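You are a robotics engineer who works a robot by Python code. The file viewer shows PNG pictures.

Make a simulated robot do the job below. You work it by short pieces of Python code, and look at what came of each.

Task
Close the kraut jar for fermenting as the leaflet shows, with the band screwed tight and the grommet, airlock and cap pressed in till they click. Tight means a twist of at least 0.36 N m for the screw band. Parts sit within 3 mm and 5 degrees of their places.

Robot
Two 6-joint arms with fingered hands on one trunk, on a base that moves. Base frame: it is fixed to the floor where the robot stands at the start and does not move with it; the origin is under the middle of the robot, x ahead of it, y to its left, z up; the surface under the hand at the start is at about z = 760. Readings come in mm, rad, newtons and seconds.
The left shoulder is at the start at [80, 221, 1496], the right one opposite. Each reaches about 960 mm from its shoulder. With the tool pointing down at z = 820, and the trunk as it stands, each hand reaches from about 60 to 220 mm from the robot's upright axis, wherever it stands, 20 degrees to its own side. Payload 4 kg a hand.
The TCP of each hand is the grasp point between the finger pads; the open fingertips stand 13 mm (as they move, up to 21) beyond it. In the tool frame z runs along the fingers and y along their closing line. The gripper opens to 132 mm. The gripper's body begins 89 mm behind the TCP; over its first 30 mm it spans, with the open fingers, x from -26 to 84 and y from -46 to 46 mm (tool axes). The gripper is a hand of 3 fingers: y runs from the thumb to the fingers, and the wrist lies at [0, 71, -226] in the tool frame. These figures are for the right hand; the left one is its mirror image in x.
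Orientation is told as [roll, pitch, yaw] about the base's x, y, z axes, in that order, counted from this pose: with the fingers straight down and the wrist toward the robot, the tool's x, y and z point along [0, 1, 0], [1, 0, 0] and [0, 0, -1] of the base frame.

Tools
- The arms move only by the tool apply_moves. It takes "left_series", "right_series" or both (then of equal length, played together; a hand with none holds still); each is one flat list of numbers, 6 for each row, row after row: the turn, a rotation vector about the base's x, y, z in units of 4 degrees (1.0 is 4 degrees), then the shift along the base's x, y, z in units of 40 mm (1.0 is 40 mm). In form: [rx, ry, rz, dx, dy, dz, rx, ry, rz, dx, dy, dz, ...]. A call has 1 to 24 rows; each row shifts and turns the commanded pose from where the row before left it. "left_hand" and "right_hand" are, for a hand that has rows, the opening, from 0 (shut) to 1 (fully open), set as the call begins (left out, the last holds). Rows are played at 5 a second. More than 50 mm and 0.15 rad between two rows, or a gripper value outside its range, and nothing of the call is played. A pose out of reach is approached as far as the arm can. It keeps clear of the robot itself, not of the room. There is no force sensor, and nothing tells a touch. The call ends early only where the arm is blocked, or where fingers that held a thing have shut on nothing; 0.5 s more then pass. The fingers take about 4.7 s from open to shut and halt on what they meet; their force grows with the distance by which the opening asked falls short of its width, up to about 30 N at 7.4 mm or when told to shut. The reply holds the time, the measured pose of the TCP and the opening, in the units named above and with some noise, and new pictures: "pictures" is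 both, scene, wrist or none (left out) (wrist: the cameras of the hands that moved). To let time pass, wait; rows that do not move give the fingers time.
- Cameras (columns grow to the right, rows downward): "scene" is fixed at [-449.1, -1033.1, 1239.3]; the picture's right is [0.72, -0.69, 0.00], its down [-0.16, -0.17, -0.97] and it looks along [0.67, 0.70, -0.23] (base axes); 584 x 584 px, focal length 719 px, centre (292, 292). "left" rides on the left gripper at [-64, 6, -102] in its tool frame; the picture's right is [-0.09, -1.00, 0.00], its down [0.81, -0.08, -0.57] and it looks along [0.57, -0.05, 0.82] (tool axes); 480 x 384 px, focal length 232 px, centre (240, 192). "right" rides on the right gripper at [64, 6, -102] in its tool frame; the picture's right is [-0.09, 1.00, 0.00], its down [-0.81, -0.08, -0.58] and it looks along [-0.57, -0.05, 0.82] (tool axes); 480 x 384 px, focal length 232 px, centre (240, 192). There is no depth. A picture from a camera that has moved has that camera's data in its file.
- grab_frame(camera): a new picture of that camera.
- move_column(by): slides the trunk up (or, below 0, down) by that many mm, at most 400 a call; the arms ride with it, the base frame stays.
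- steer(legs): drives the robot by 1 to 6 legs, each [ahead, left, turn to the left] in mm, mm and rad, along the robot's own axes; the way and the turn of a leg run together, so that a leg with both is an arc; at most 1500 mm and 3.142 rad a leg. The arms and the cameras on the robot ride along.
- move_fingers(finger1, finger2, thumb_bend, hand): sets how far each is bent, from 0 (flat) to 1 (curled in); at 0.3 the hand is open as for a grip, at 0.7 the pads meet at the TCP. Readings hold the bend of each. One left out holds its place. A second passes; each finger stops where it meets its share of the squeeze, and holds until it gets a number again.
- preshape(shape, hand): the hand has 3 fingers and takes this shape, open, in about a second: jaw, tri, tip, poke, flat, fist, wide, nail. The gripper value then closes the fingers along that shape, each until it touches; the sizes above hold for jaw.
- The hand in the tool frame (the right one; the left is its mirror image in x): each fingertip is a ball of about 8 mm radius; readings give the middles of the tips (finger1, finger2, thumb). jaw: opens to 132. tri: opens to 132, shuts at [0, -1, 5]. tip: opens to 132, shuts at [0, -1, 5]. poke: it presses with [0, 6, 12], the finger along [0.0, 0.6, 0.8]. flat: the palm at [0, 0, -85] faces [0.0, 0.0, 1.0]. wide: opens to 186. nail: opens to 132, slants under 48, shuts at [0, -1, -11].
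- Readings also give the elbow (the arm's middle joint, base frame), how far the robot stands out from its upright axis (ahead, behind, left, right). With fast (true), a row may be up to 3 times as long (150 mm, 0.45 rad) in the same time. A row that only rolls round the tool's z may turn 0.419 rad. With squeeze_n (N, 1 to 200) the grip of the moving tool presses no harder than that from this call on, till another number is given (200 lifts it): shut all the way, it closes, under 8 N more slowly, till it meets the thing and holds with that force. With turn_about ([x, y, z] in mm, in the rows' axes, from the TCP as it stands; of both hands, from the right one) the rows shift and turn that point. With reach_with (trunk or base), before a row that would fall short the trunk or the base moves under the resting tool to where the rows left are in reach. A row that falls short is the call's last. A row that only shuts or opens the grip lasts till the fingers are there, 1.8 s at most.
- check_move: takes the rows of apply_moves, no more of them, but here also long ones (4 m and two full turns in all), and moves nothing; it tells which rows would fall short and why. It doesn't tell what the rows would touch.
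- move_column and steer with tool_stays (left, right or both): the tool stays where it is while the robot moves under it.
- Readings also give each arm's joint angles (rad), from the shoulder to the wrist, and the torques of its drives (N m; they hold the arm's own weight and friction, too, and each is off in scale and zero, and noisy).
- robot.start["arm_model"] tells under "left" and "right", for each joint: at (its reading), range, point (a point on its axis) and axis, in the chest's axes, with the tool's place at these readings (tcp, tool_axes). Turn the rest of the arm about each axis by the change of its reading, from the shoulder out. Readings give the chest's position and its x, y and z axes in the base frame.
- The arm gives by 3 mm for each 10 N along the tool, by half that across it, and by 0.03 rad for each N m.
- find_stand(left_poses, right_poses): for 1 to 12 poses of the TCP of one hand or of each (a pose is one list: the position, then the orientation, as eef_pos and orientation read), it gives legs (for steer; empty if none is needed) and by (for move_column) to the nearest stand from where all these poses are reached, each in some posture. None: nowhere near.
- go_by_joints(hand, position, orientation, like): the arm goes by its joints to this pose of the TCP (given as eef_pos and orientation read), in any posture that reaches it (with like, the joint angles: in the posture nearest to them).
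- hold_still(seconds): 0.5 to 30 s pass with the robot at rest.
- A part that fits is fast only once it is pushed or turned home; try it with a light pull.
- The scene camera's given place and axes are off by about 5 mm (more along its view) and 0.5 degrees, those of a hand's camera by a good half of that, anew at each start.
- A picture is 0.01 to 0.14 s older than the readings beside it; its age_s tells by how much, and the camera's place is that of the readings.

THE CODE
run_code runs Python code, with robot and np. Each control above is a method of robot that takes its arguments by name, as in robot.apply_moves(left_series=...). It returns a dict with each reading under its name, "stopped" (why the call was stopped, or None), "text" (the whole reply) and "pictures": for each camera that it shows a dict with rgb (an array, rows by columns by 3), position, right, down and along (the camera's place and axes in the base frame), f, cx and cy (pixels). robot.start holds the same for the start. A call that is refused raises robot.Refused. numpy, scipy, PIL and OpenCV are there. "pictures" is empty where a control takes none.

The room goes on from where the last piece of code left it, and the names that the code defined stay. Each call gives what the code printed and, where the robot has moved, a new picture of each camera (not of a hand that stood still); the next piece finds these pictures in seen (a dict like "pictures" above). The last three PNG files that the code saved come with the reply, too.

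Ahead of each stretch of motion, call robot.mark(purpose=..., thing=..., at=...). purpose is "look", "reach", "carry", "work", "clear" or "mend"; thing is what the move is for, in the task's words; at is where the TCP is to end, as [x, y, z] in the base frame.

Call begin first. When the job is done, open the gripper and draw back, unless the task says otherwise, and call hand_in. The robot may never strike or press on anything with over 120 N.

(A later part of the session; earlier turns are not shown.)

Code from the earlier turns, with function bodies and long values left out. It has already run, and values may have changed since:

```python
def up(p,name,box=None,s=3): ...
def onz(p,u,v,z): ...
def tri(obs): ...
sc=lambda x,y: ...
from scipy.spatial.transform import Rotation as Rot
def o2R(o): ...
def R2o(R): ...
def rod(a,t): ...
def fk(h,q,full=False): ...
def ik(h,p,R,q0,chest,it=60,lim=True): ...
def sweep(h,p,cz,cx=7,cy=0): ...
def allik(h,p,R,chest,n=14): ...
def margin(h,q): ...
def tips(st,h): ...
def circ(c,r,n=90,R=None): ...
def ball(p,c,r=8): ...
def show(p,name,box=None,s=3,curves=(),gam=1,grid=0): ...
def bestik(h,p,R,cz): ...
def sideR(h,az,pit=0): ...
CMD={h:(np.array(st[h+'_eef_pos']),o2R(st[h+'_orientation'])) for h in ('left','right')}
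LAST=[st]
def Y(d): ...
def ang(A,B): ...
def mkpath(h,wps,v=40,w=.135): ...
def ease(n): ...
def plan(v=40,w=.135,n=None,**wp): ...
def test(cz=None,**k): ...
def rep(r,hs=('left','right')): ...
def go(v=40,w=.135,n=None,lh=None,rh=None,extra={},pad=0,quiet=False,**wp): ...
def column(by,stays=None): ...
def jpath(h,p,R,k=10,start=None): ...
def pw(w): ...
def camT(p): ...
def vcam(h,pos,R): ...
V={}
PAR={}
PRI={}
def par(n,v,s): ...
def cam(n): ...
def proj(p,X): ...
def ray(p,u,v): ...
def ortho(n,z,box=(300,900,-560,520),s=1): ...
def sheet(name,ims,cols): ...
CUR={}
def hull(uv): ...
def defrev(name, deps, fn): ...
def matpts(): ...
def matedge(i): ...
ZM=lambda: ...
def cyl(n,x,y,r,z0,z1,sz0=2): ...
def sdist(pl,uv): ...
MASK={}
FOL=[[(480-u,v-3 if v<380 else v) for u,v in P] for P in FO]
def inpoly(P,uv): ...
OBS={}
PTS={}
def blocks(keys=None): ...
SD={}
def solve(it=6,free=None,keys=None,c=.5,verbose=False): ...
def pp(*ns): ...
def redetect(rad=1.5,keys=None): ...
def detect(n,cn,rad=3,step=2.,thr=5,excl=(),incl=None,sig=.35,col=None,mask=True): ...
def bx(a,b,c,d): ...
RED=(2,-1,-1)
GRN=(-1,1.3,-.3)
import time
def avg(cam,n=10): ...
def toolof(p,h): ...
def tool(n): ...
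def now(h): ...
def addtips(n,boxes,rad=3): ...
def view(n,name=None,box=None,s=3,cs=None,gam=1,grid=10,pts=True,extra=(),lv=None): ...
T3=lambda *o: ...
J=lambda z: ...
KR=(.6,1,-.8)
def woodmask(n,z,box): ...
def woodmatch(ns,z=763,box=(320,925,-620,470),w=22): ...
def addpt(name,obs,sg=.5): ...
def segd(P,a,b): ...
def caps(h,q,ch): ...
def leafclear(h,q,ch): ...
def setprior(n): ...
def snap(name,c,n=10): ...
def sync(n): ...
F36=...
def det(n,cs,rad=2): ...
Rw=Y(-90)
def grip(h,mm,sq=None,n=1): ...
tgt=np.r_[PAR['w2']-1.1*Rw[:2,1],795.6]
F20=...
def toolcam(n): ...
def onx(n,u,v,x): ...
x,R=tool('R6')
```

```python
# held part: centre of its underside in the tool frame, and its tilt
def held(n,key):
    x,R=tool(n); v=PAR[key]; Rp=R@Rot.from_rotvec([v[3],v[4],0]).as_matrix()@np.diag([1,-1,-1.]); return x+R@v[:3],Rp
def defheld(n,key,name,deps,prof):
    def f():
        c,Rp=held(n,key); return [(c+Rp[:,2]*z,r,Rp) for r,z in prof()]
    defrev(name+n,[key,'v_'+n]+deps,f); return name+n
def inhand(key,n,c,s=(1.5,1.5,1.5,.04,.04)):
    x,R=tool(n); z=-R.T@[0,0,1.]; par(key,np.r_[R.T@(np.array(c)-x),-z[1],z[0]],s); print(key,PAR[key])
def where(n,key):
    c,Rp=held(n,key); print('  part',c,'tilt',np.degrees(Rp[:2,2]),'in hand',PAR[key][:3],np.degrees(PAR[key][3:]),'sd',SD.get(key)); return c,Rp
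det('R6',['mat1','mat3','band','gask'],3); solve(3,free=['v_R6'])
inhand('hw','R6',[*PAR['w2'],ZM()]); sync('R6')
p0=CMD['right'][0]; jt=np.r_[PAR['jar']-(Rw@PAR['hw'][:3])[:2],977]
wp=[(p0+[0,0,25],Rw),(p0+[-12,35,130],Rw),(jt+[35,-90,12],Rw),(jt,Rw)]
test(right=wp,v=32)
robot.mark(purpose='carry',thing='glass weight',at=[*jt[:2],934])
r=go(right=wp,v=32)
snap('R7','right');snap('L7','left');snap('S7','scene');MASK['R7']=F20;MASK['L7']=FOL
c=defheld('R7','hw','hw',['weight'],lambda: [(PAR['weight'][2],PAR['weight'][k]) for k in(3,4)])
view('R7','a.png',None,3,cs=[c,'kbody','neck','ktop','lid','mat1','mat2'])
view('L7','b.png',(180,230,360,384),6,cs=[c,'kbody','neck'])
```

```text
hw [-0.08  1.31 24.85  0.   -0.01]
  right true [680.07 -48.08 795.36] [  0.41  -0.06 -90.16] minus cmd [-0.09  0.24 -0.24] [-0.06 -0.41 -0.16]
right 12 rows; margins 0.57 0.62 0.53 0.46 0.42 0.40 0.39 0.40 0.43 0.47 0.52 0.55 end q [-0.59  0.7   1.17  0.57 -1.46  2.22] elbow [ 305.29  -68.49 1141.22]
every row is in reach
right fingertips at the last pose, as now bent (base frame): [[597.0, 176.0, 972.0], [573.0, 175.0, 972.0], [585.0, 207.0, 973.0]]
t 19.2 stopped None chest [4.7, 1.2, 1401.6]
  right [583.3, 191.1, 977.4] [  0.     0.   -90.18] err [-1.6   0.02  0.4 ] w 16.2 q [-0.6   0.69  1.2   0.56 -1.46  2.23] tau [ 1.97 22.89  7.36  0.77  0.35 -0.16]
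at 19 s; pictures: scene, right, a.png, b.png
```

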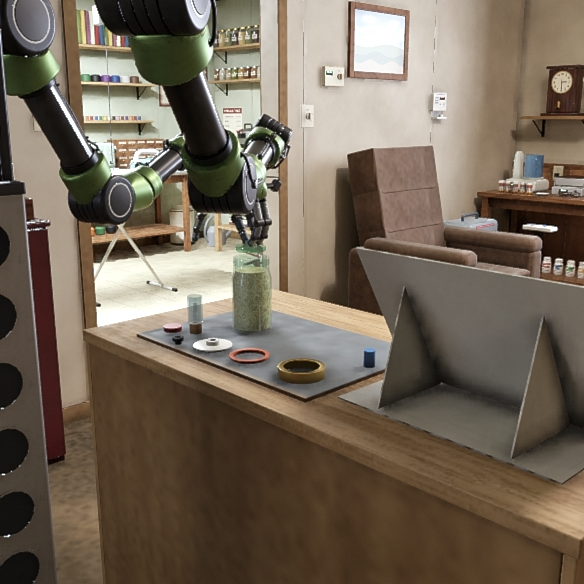

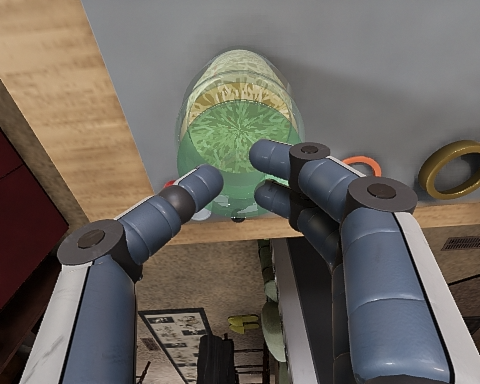

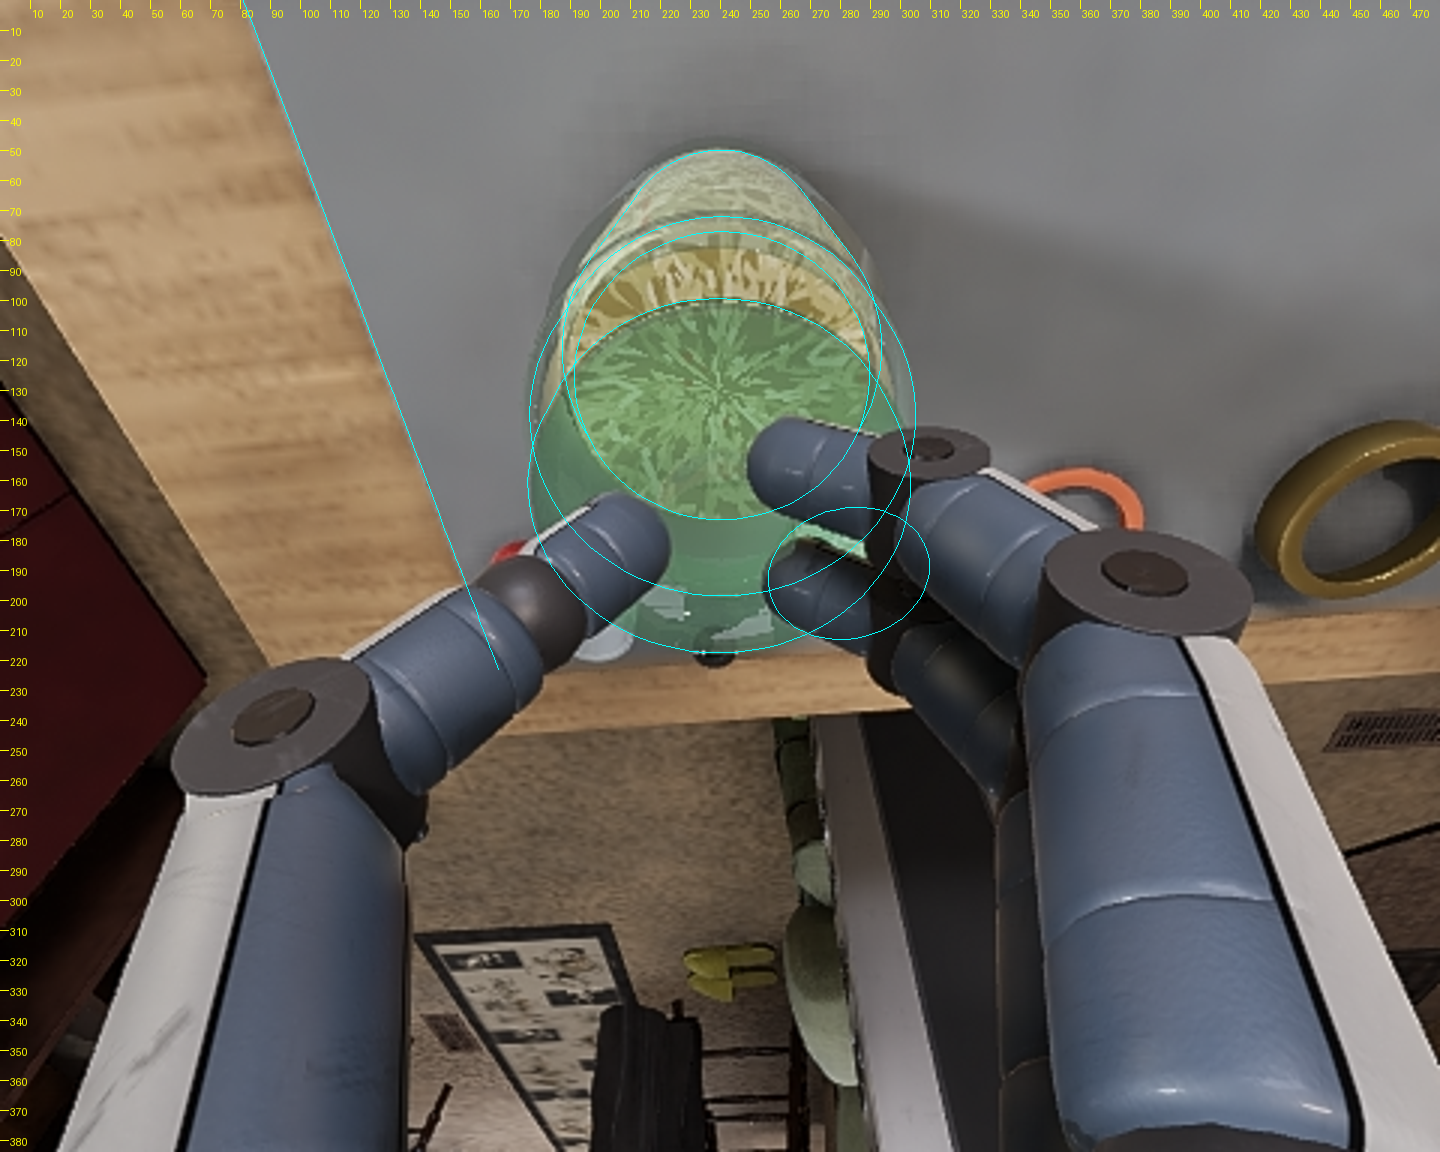

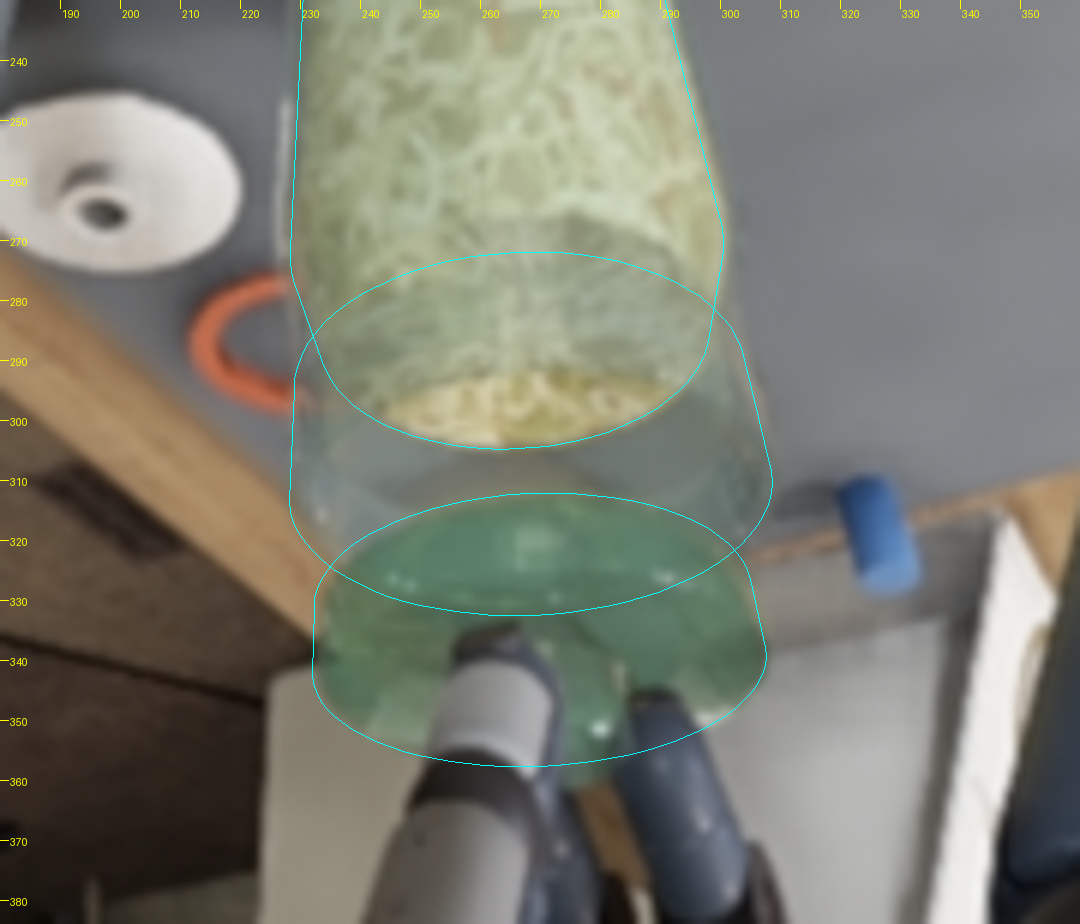

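```python
c='hwR7'
par('mouth',[36.5],[2]); defrev('mouth',['jar','neck','mouth'],lambda: [(J(PAR['neck'][1]),PAR['mouth'][0])])
GR2=(-1,1,0)
for rad in(3,2):
    det('R7',['mat2','band','gask'],rad); det('L7',['mat1','mat2','lid','cap','float'],rad)
    detect('R7','kbody',rad,col=KR,incl=[bx(170,40,310,112)]); detect('R7','ktop',rad,col=KR,incl=[bx(170,145,310,185)]); detect('L7','kbody',rad,col=KR)
    detect('R7',c,rad,col=GR2,thr=2); detect('L7',c,rad,col=GR2,thr=2,excl=[bx(243,340,305,384)])
    detect('R7','mouth',rad,col=(1,0,-1),thr=2,incl=[bx(195,70,285,104)])
    detect('L7','mouth',rad,col=(1,0,-1),thr=2,incl=[bx(247,285,288,302)]);detect('L3','mouth',rad,col=(1,0,-1),thr=2,incl=[bx(247,285,288,300)]);detect('L2','mouth',rad,col=(1,0,-1),thr=2,incl=[bx(240,215,281,231)])
    solve(3)
pp('m_right','m_left','mat','jar','kraut','neck','mouth'); where('R7','hw'); sync('R7')
for n in ('R4','R5','R6','R7','L7'): print(n,(PAR['v_'+n]-PRI['v_'+n][0])/PRI['v_'+n][1])
view('R7','a.png',(150,35,330,230),6)
view('L7','b.png',(180,230,360,384),6)
```

```text
m_right [ 1.14 -2.34  5.46 -3.08  2.77  0.11] +- [0.17 0.33 0.53 0.72 0.85 0.85]
m_left [ 0.69  0.41  6.39  0.48  0.62 -2.31] +- [0.26 0.36 0.57 1.05 1.09 0.96]
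mat [ 372.25  730.52 -195.72  341.34  770.      0.      5.94] +- [0.57 0.24 0.34 0.36 0.55 0.   0.79]
jar [585.05 190.  ] +- [0.26 0.25]
kraut [ 36.3  907.98  42.14 775.51 889.65] +- [0.18 0.52 0.11 0.63 1.25]
neck [ 40.59 936.76] +- [0.16 0.5 ]
mouth [37.35] +- [0.15]
  part [583.28 189.3  951.6 ] tilt [ 0.7  -0.81] in hand [-0.35  2.   25.02] [ 0.8 -0.7] sd [0.25 0.17 0.57 0.01 0.01]
  right true [583.63 191.3  976.61] [ -0.     0.01 -90.15] minus cmd [-1.26  0.22 -0.39] [ 0.01  0.   -0.15]
R4 [ 0.32 -0.19 -0.06  0.66  0.22  0.67]
R5 [-0.23 -0.1  -0.26 -0.58  0.75 -0.24]
R6 [-0.14 -0.85  0.1  -0.02  0.03 -0.63]
R7 [-0.43 -1.06 -0.88 -0.4   0.13  0.23]
L7 [-0.95  0.63  0.1  -0.17  0.42 -0.17]
at 19 s; pictures: a.png, b.png
```

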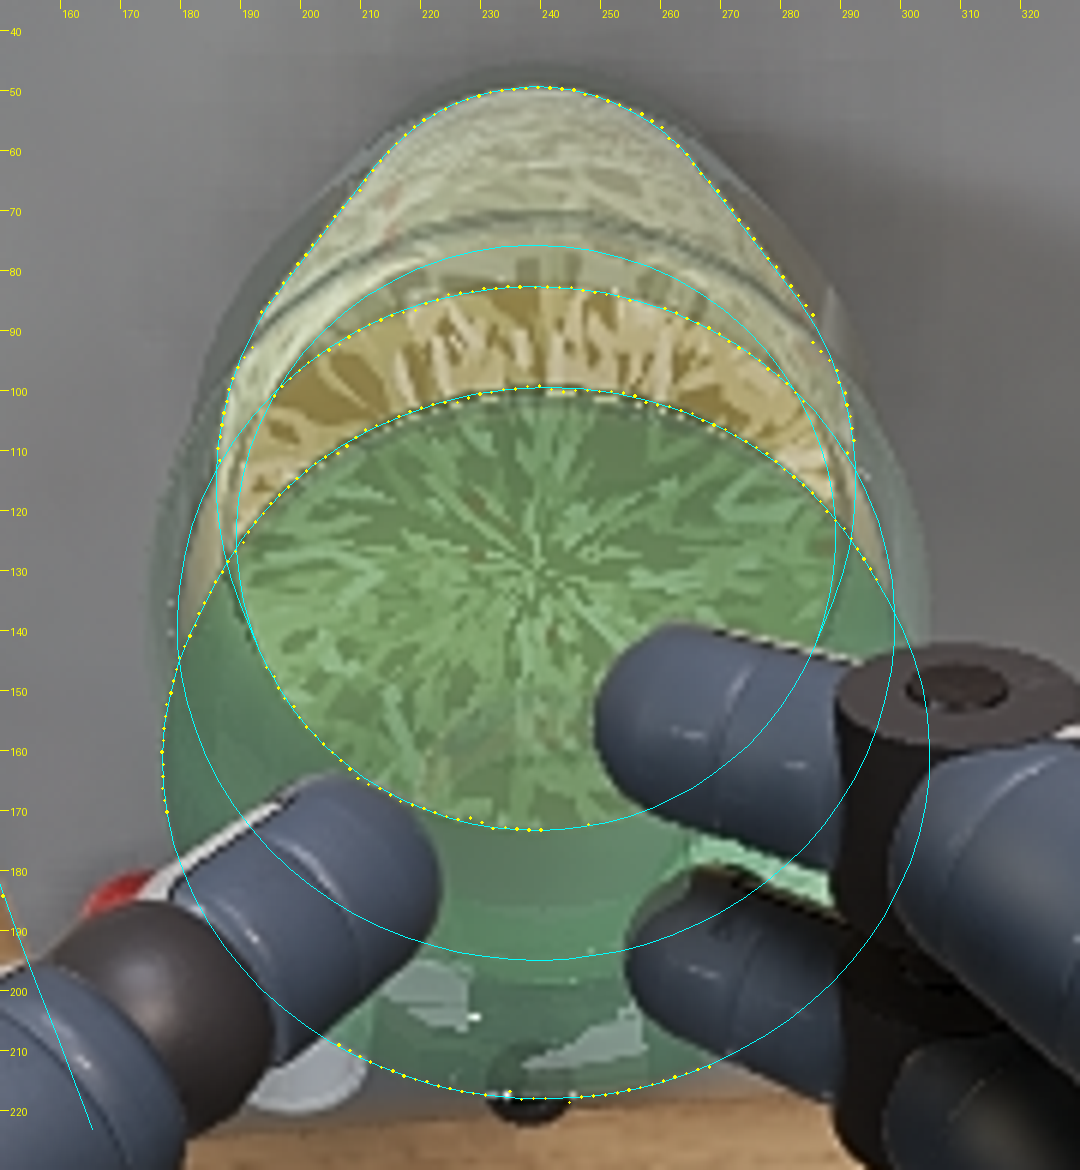

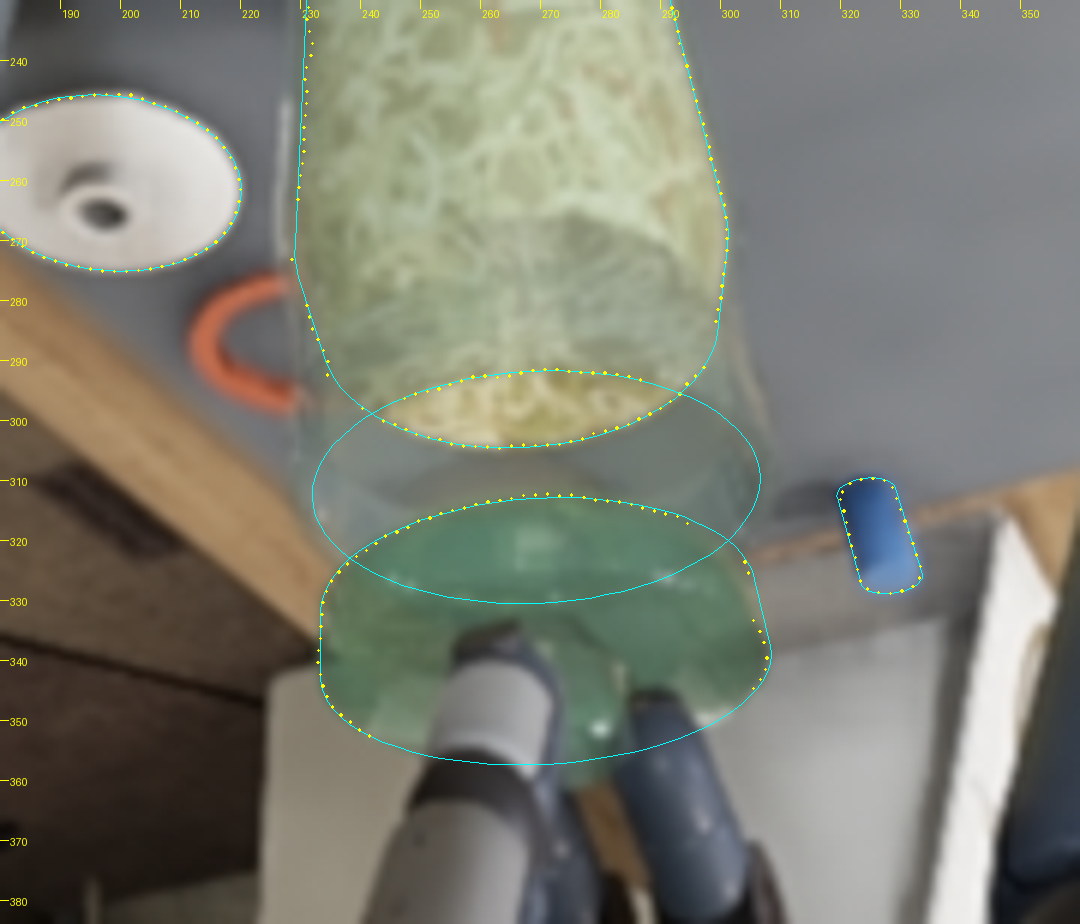

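```python
c,Rp=held('R7','hw'); p0=CMD['right'][0]; d=np.r_[PAR['jar']-c[:2],PAR['kraut'][1]+.2-c[2]]
r=go(right=[(p0+[d[0],d[1],-10],Rw),(p0+d,Rw)],v=8)
snap('R8','right');snap('L8','left');snap('S8','scene');MASK['R8']=F20;MASK['L8']=FOL
par('hw8',PAR['hw'],[1,1,1,.03,.03])
c=defheld('R8','hw8','hw',['weight'],lambda: [(PAR['weight'][2],PAR['weight'][k]) for k in(3,4)])
for rad in(3,2):
    det('R8',['mat2','band'],rad); det('L8',['mat1','mat2','lid','cap'],rad)
    detect('R8','kbody',rad,col=KR,incl=[bx(170,40,310,100)]); detect('L8','kbody',rad,col=KR,incl=[bx(200,150,320,280)])
    detect('R8',c,rad,col=GR2,thr=2); detect('L8',c,rad,col=GR2,thr=2,excl=[bx(243,300,305,384)]); detect('S8',c,2,col=GR2,thr=2)
    solve(3,free=['v_R8','v_L8','hw8'])
where('R8','hw8'); print(tool('R8')[0],CMD['right'][0])
view('R8','a.png',(130,40,350,260),5)
sheet('b.png',[view('L8',box=(210,240,330,370),s=6),view('S8',box=(222,230,282,290),s=12)],2)
```

```text
t 20.7 stopped None chest [4.6, 1.1, 1401.6]
  right [587.0, 192.1, 934.8] [ -0.06   0.06 -89.67] err [1.6  0.1  1.61] w 16.2 q [-0.59  0.68  1.09  0.58 -1.36  2.15] tau [ 2.01 22.5   6.78  0.72  0.29 -0.13]
  part [585.89 190.23 908.97] tilt [-0.07 -0.63] in hand [-0.29  1.92 25.02] [0.62 0.13] sd [0.11 0.11 0.22 0.01 0.01]
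[586.2  192.15 933.98] [585.4  192.   933.19]
at 21 s; pictures: scene, right, a.png, b.png
```

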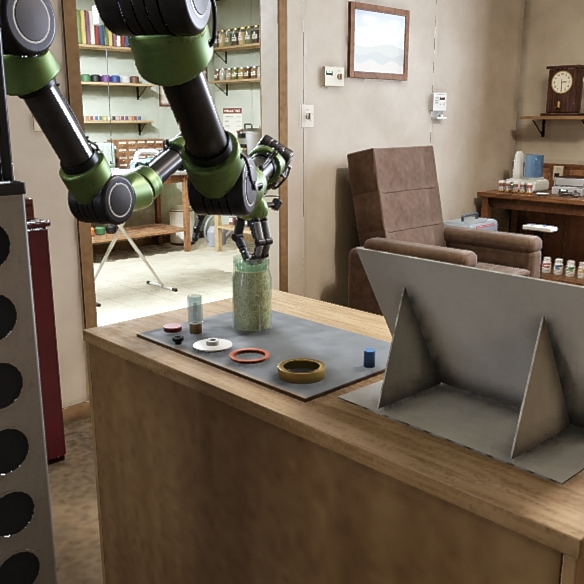

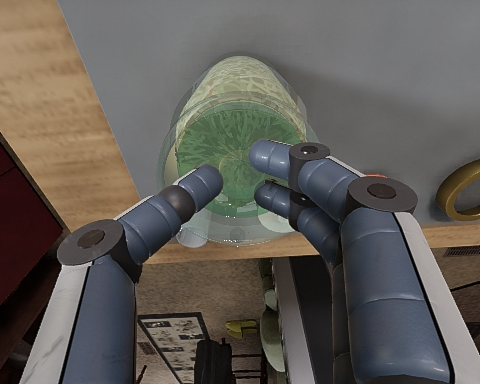

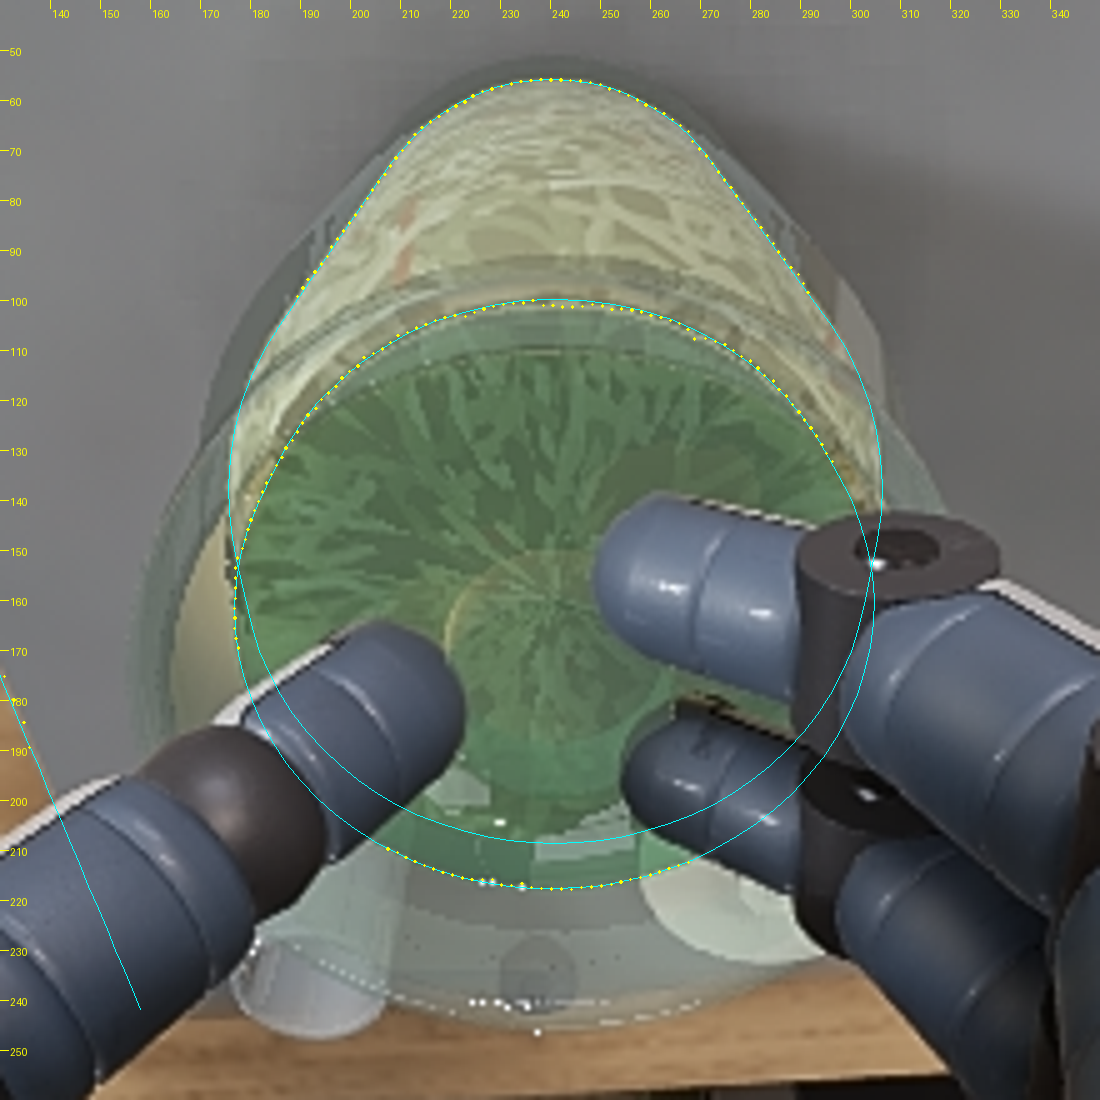

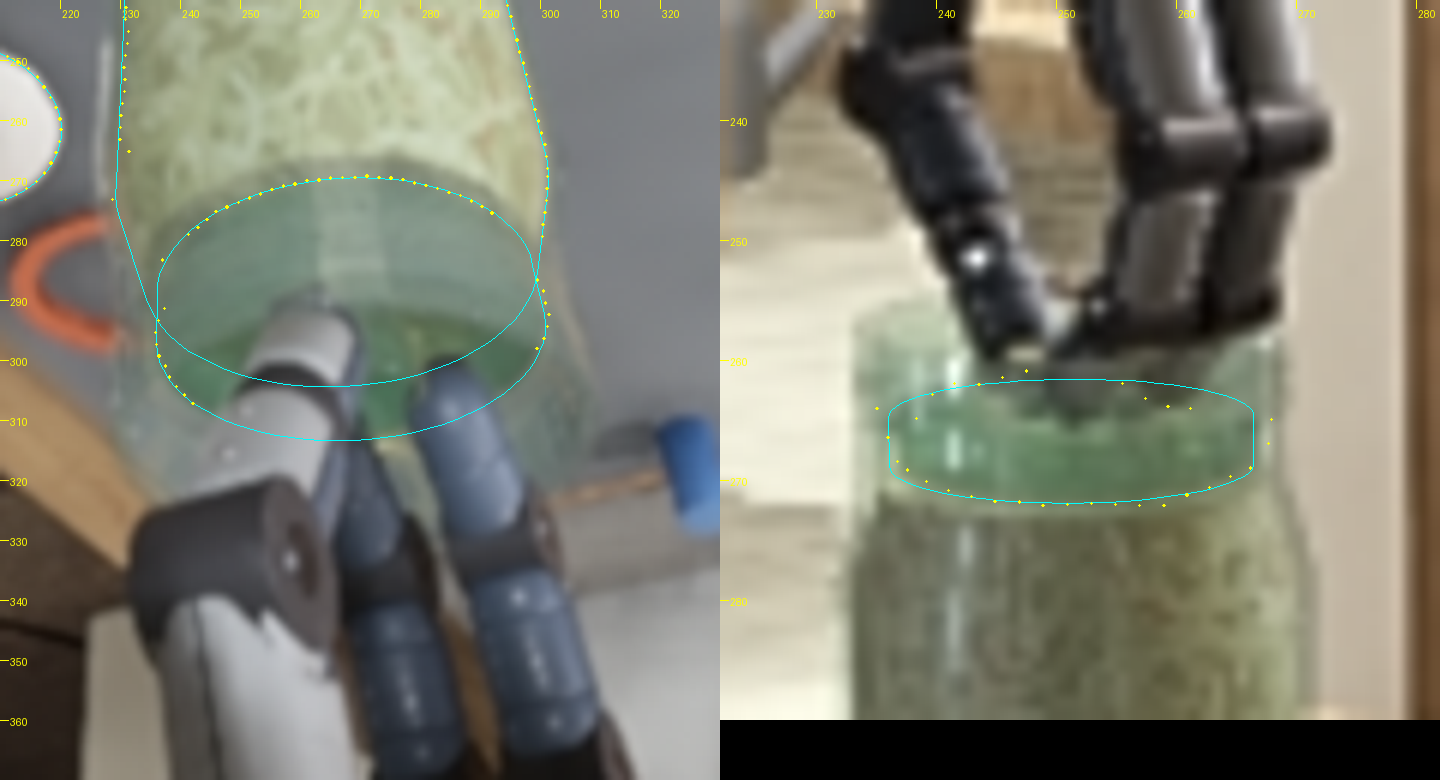

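```python
sync('R8'); p0=CMD['right'][0]
r=go(right=[(p0+[-.7,-.2,-1.1],Rw)],n=1)
robot.mark(purpose='clear',thing='glass weight',at=(p0+[0,0,45]).tolist())
r=grip('right',23)
p0=CMD['right'][0]
r=go(right=[(p0+[0,0,22],Rw),(p0+[-4,-4,45],Y(-93))],v=14)
snap('R9','right');snap('L9','left');snap('S9','scene');MASK['R9']=F20;MASK['L9']=FOL
par('w3',[*PAR['jar'],908],[3,3,3]); defrev('w3',['w3','weight'],lambda: [(PAR['w3']+[0,0,PAR['weight'][k]],PAR['weight'][2]) for k in(3,4)])
for rad in(3,2):
    det('R9',['mat2','band','gask'],rad); det('L9',['mat1','mat2','lid','cap'],rad)
    detect('R9','kbody',rad,col=KR,incl=[bx(170,30,310,90)]); detect('L9','kbody',rad,col=KR,incl=[bx(200,150,320,280)])
    detect('R9','w3',rad,col=GR2,thr=2); detect('L9','w3',rad,col=GR2,thr=2,excl=[bx(250,305,285,384)])
    solve(3,free=['v_R9','v_L9','w3'])
pp('w3','v_R9','v_L9'); sync('R9')
view('R9','a.png',(130,20,350,240),5)
sheet('b.png',[view('L9',box=(210,240,330,370),s=6),view('S9',box=(222,230,282,290),s=12,cs=['w3'])],2)
Rg=Y(-110); g=np.r_[PAR['gask'][:2]-.35*Rg[:2,1],812]
wp=[(np.array([525,115,965]),Y(-100)),(g+[8,10,60],Rg),(g,Rg)]
test(right=wp,v=32)
print([leafclear('right',bestik('right',p,R,1400),[5,0,1400]) for p,R in wp+[(g-[0,0,30],Rg)]])
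```

```text
right true [586.2  192.15 933.98] [ -0.05   0.01 -89.61] minus cmd [0.8  0.16 0.79] [0.01 0.05 0.39]
t 21.2 stopped None chest [4.7, 1.1, 1401.6]
  right [585.4, 193.1, 933.5] [ -0.06   0.   -90.18] err [-0.1   1.15  0.62] w 16.2 q [-0.6   0.68  1.09  0.57 -1.36  2.16] tau [ 1.67 21.96  6.96  0.65  0.24 -0.01]
t 22.2 stopped None chest [4.4, 1.4, 1401.6]
  right [585.6, 192.2, 933.4] [ -0.11  -0.11 -90.3 ] err [0.1  0.25 0.52] w 21.0 q [-0.6   0.68  1.09  0.57 -1.36  2.17] tau [ 2.95 21.36  6.31  0.43  0.06 -0.12]
  tips [[11.3, 18.2, 4.9], [-12.0, 17.4, 4.5], [0.0, -17.7, 4.2]] [0.64, 0.64, 0.64]
t 23.7 stopped None chest [4.5, 1.1, 1401.6]
  right [581.1, 188.0, 978.3] [ -0.11  -0.06 -93.22] err [-0.4   0.05  0.42] w 23.2 q [-0.6   0.67  1.24  0.54 -1.45  2.29] tau [ 2.45 22.48  6.66  0.65  0.19 -0.08]
w3 [584.92 191.07 907.66] +- [0.15 0.16 0.23]
v_R9 [-0.84 -1.    0.06  1.06  0.25  0.25] +- [0.23 0.23 0.19 0.61 0.85 0.58]
v_L9 [-0.65  0.03  0.11  0.09  0.    1.31] +- [0.27 0.27 0.26 0.85 0.73 0.7 ]
  right true [580.46 187.82 977.48] [ -0.12  -0.15 -93.12] minus cmd [-1.04 -0.13 -0.41] [-0.14  0.12 -0.12]
right 10 rows; margins 0.53 0.50 0.47 0.47 0.49 0.54 0.54 0.57 0.61 0.63 end q [-0.5   0.01  1.71  0.47 -1.2   2.37] elbow [ 116.93 -199.88 1027.46]
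every row is in reach
right fingertips at the last pose, as now bent (base frame): [[448.0, 10.0, 807.0], [426.0, 18.0, 806.0], [451.0, 52.0, 808.0]]
[np.float64(157.22118927812932), np.float64(141.02023278549834), np.float64(121.7790336183572), np.float64(124.69749094772067)]
at 24 s; pictures: scene, right, a.png, b.png
```

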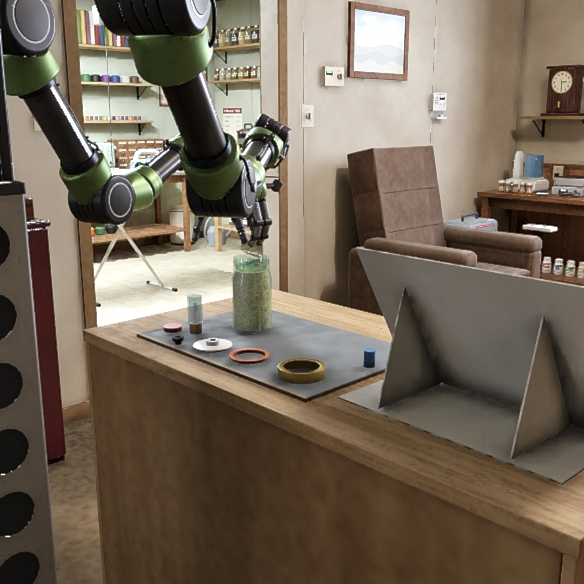

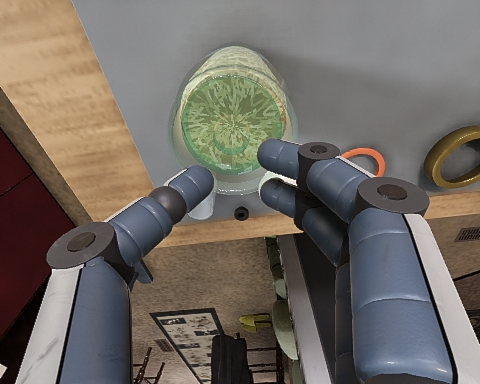

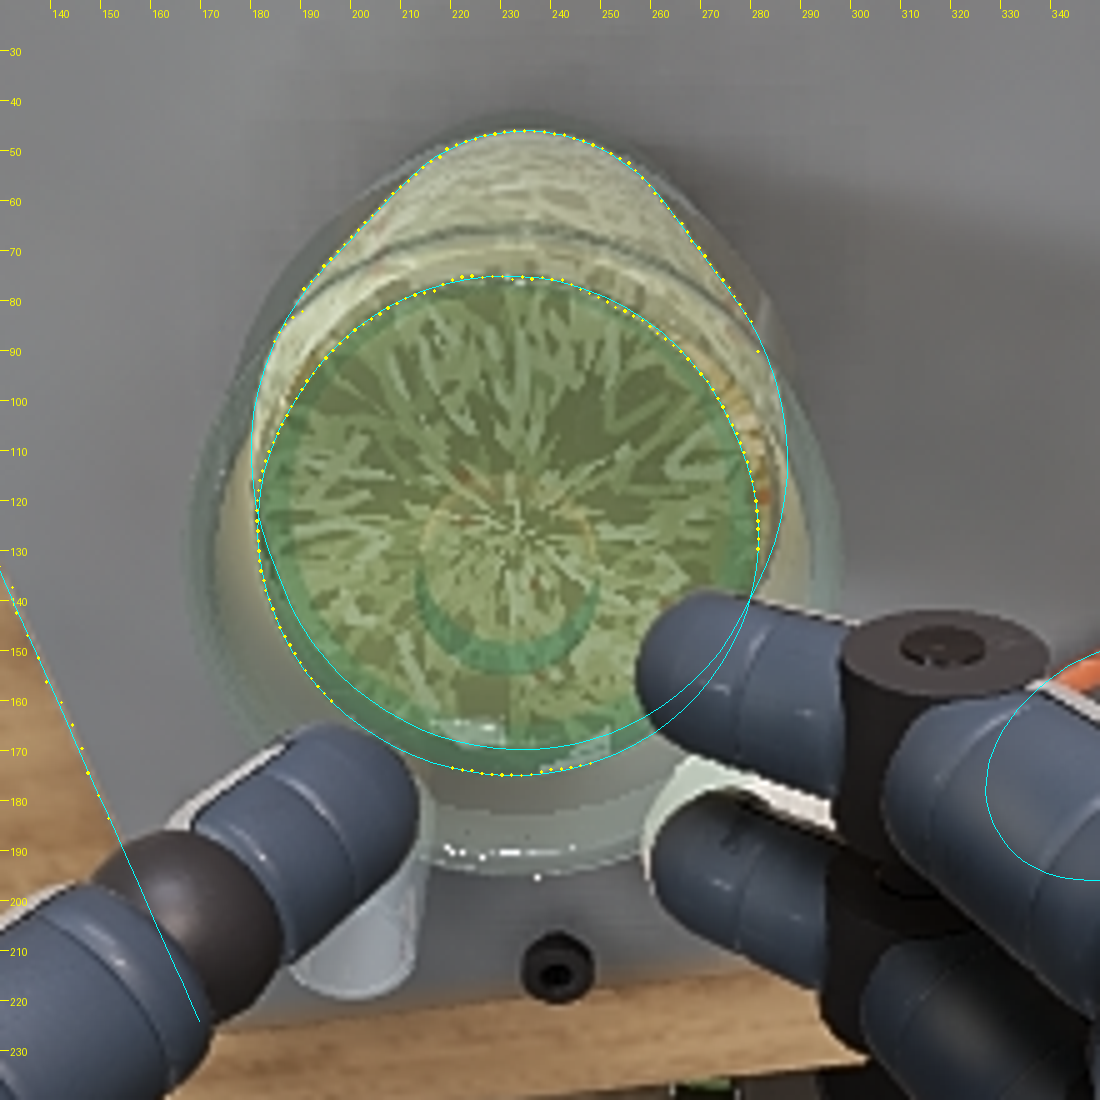

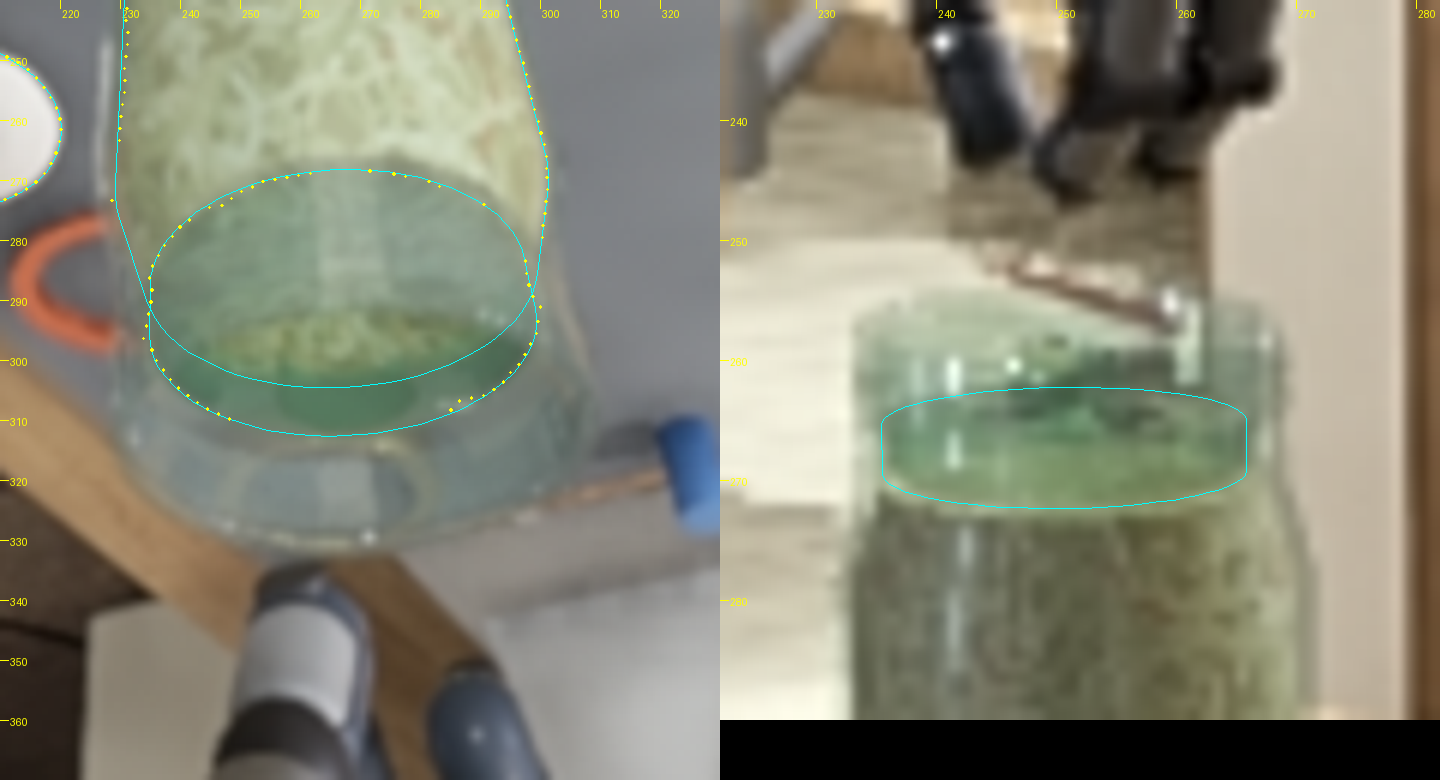

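```python
def automask(n,grow=3):
    h=V[n]['cam']; p=toolcam(n); M=[]
    for i,t in enumerate(V[n]['st'][h+'_fingertips']):
        sg=1 if i<2 else -1; y=abs(t[1]); x=np.round(t[0]/12)*12
        if i<2: d=[x,np.interp(y,[8,16,26,36,74],[23,30.6,40,47.8,68.6]),np.interp(y,[16,74],[-12.8,-19.3])]; m=[x,np.interp(y,[8,16,26,36,74],[38,42.7,47.4,52.2,56.2]),np.interp(y,[16,36,74],[-45.5,-49.8,-52.3])]
        else: d=[0,-np.interp(y,[9,16.4,27,37.4,75],[21,28,37.5,45.7,68]),np.interp(y,[16,74],[-13.3,-17])]; m=[0,-np.interp(y,[9,16.4,27,37.4,75],[41,45.1,51,55,56.1]),np.interp(y,[16,37,75],[-44.7,-50.3,-51.3])]
        b=[x,sg*33,-80]
        def disc(c,r,w): return np.concatenate([circ(np.array(c)+[k,0,0],r,16,np.array([[0,0,1],[1,0,0],[0,1,0.]])) for k in(-w,w)])
        A=ball(p,np.array(t),8.5); D=disc(d,8.8,9.3) if i<2 else ball(p,np.array(d),9.5); Mm=disc(m,10.5,12); B=disc(b,11,11)
        for P in (np.r_[A,D],np.r_[D,Mm],np.r_[Mm,B]):
            P=P[(P-p['position'])@p['along']>5]; uv=proj(p,P); uv=np.concatenate([uv+grow*np.array(o) for o in((1,0),(-1,0),(0,1),(0,-1))]); M.append(hull(uv))
    MASK[n]=M
robot.mark(purpose='reach',thing='gasket',at=[*g[:2],783])
r=go(right=wp,v=26,rh=94)
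snap('R10','right');snap('S10','scene');automask('R10')
view('R10','a.png',None,3,cs=['gask','mat3','mat0','lid','band'],extra=MASK['R10'])
```

```text
t 27.3 stopped None chest [4.4, 1.0, 1401.3]
  right [443.1, 33.6, 811.6] [  -0.11    0.23 -110.07] err [ 0.97  1.16 -0.4 ] w 93.3 q [-0.51  0.01  1.71  0.47 -1.19  2.37] tau [ 2.12 11.33  7.07  0.58  0.22 -0.1 ]
at 27 s; pictures: scene, right, a.png
```

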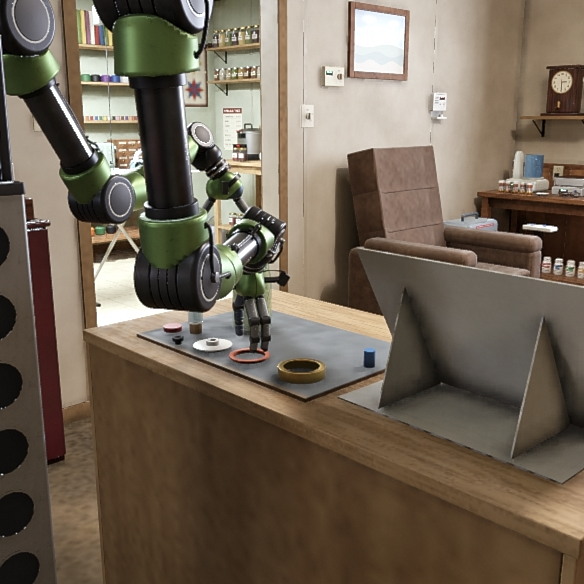

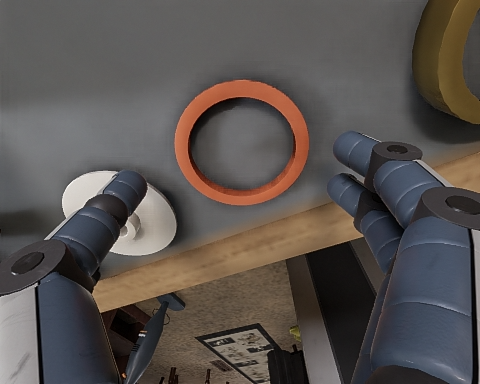

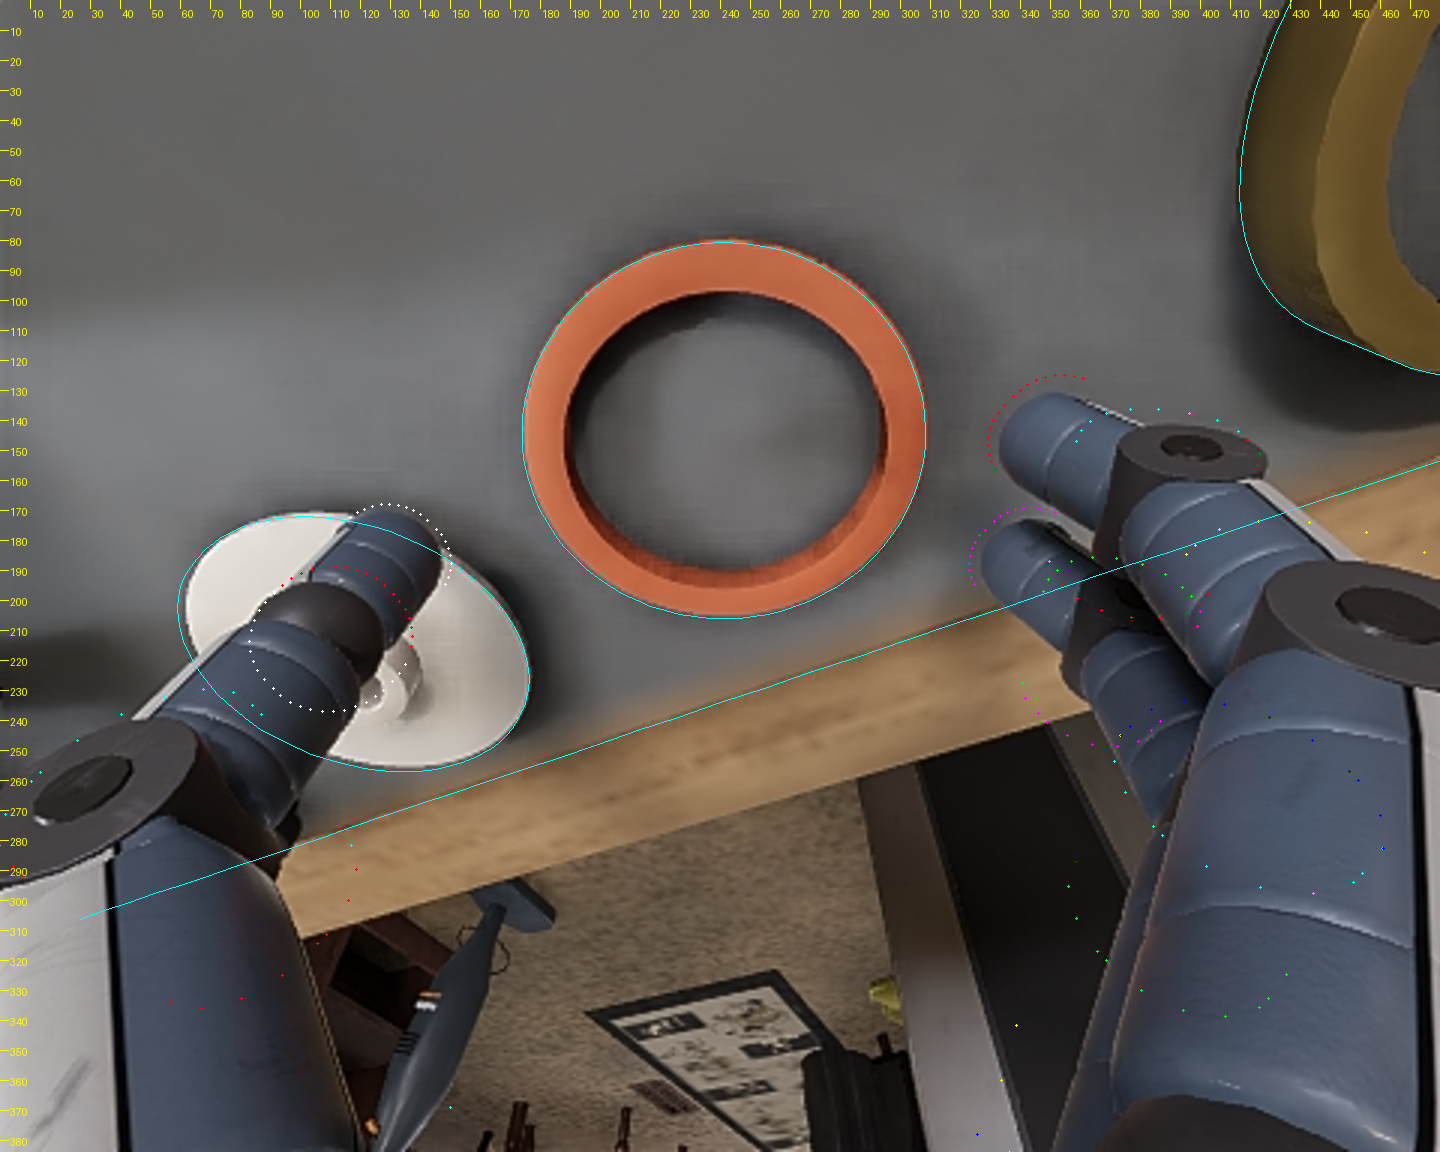

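```python
def blocks(keys=None):
    B=[]
    def cd(n): 
        cam(n); c=V[n]['cam']; return ['m_'+c,'k_'+c]+(['v_'+n] if c!='scene' else [])
    for (n,cn),(uv,sg,_) in OBS.items():
        b='b_%s_%s'%(V[n]['cam'],cn)
        if b not in PAR: par(b,[0],[.25])
        B.append(((n,cn),cd(n)+CUR[cn][0]+[b],(lambda n=n,cn=cn,uv=uv,b=b: sdist(CUR[cn][1](cam(n)),uv)-PAR[b][0]),sg))
    for (n,cn),(deps,fn,uv,sg) in PTS.items():
        B.append(((n,cn),cd(n)+deps,(lambda n=n,fn=fn,uv=uv: (proj(cam(n),fn())-uv).ravel()),sg))
    return [b for b in B if keys is None or keys(b[0])]
par('gin',[32.5],[2])
defrev('gin_t',['gask','gin','mat'],lambda: [([*PAR['gask'][:2],ZM()+PAR['gask'][4]],PAR['gin'][0])])
defrev('gin_b',['gask','gin','mat'],lambda: [([*PAR['gask'][:2],ZM()],PAR['gin'][0])])
NR=tuple(-x for x in RED)
def half(n,c,far,r=200,gap=0):
    p=cam(n); c=np.array(c,float); d=c-p['position']; d[2]=0; d/=np.linalg.norm(d); u=proj(p,c); e=proj(p,c+d*5)-u; e/=np.linalg.norm(e); e*=1 if far else -1
    t=proj(p,c+np.cross(d,[0,0,1])*5)-u; t/=np.linalg.norm(t); u=u+e*gap
    return [u+t*r,u+t*r+e*r,u-t*r+e*r,u-t*r]
for rad in(3,1.5):
    det('R10',['mat3','band','gask','lid'],rad)
    for n in('R10','R5','R3','R2','R0','S0'):
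        gc=[*PAR['gask'][:2],ZM()+4]; gp=12 if n=='R10' else 2
        detect(n,'gin_t',min(rad,2),col=NR,incl=[half(n,gc,0,gap=gp)]); detect(n,'gin_b',min(rad,2),col=NR,incl=[half(n,gc,1,gap=gp)])
    t0=time.time(); solve(3); print(time.time()-t0)
pp('m_right','m_left','k_right','k_left','table','mat','jar','kraut','neck','mouth','gask','gin','lid','band','float','cap'); sync('R10')
sheet('a.png',[view('R10',box=(160,65,320,220),s=6),view('R5',box=(145,300,235,360),s=7)],2)
sheet('b.png',[view('R5',box=(145,300,235,360),s=10,cs=[]),view('R4',box=(100,290,190,350),s=10,cs=[])],1)
```

```text
2.730088472366333
2.8092806339263916
m_right [ 1.24 -2.07  5.46 -1.59  2.47  0.39] +- [0.17 0.3  0.47 0.66 0.76 0.76]
m_left [ 0.5   0.37  6.45  0.36  1.18 -2.14] +- [0.26 0.35 0.54 1.03 0.96 0.86]
k_right [1.26 0.13] +- [1.19 0.78]
k_left [-0.74  0.79] +- [1.45 1.45]
table [760.46] +- [0.6]
mat [ 373.29  730.47 -195.92  341.44  770.06    0.      5.96] +- [0.47 0.26 0.36 0.37 0.48 0.   0.8 ]
jar [585.31 190.12] +- [0.23 0.21]
kraut [ 36.57 907.77  42.14 775.67 888.92] +- [0.27 0.52 0.15 0.55 1.04]
neck [ 40.2  936.85] +- [0.28 0.46]
mouth [37.24] +- [0.19]
gask [441.97  32.2   40.97   4.46   7.82] +- [0.32 0.27 0.14 0.23 0.2 ]
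gin [32.89] +- [0.11]
lid [431.13 137.58  41.05   6.58   7.72] +- [0.32 0.33 0.2  0.36 0.34]
band [ 446.47 -113.31   44.62    0.18   18.62] +- [0.38 0.31 0.2  0.23 0.26]
float [ 578.2  -168.2    11.29    1.03   33.63] +- [0.35 0.29 0.18 0.32 0.29]
cap [444.27 303.49  20.81   1.34  10.68] +- [0.43 0.37 0.32 0.45 0.56]
  right true [443.3   34.38 812.08] [  -0.12    0.22 -110.04] minus cmd [1.17 1.95 0.08] [ 0.24  0.04 -0.04]
at 27 s; pictures: a.png, b.png
```

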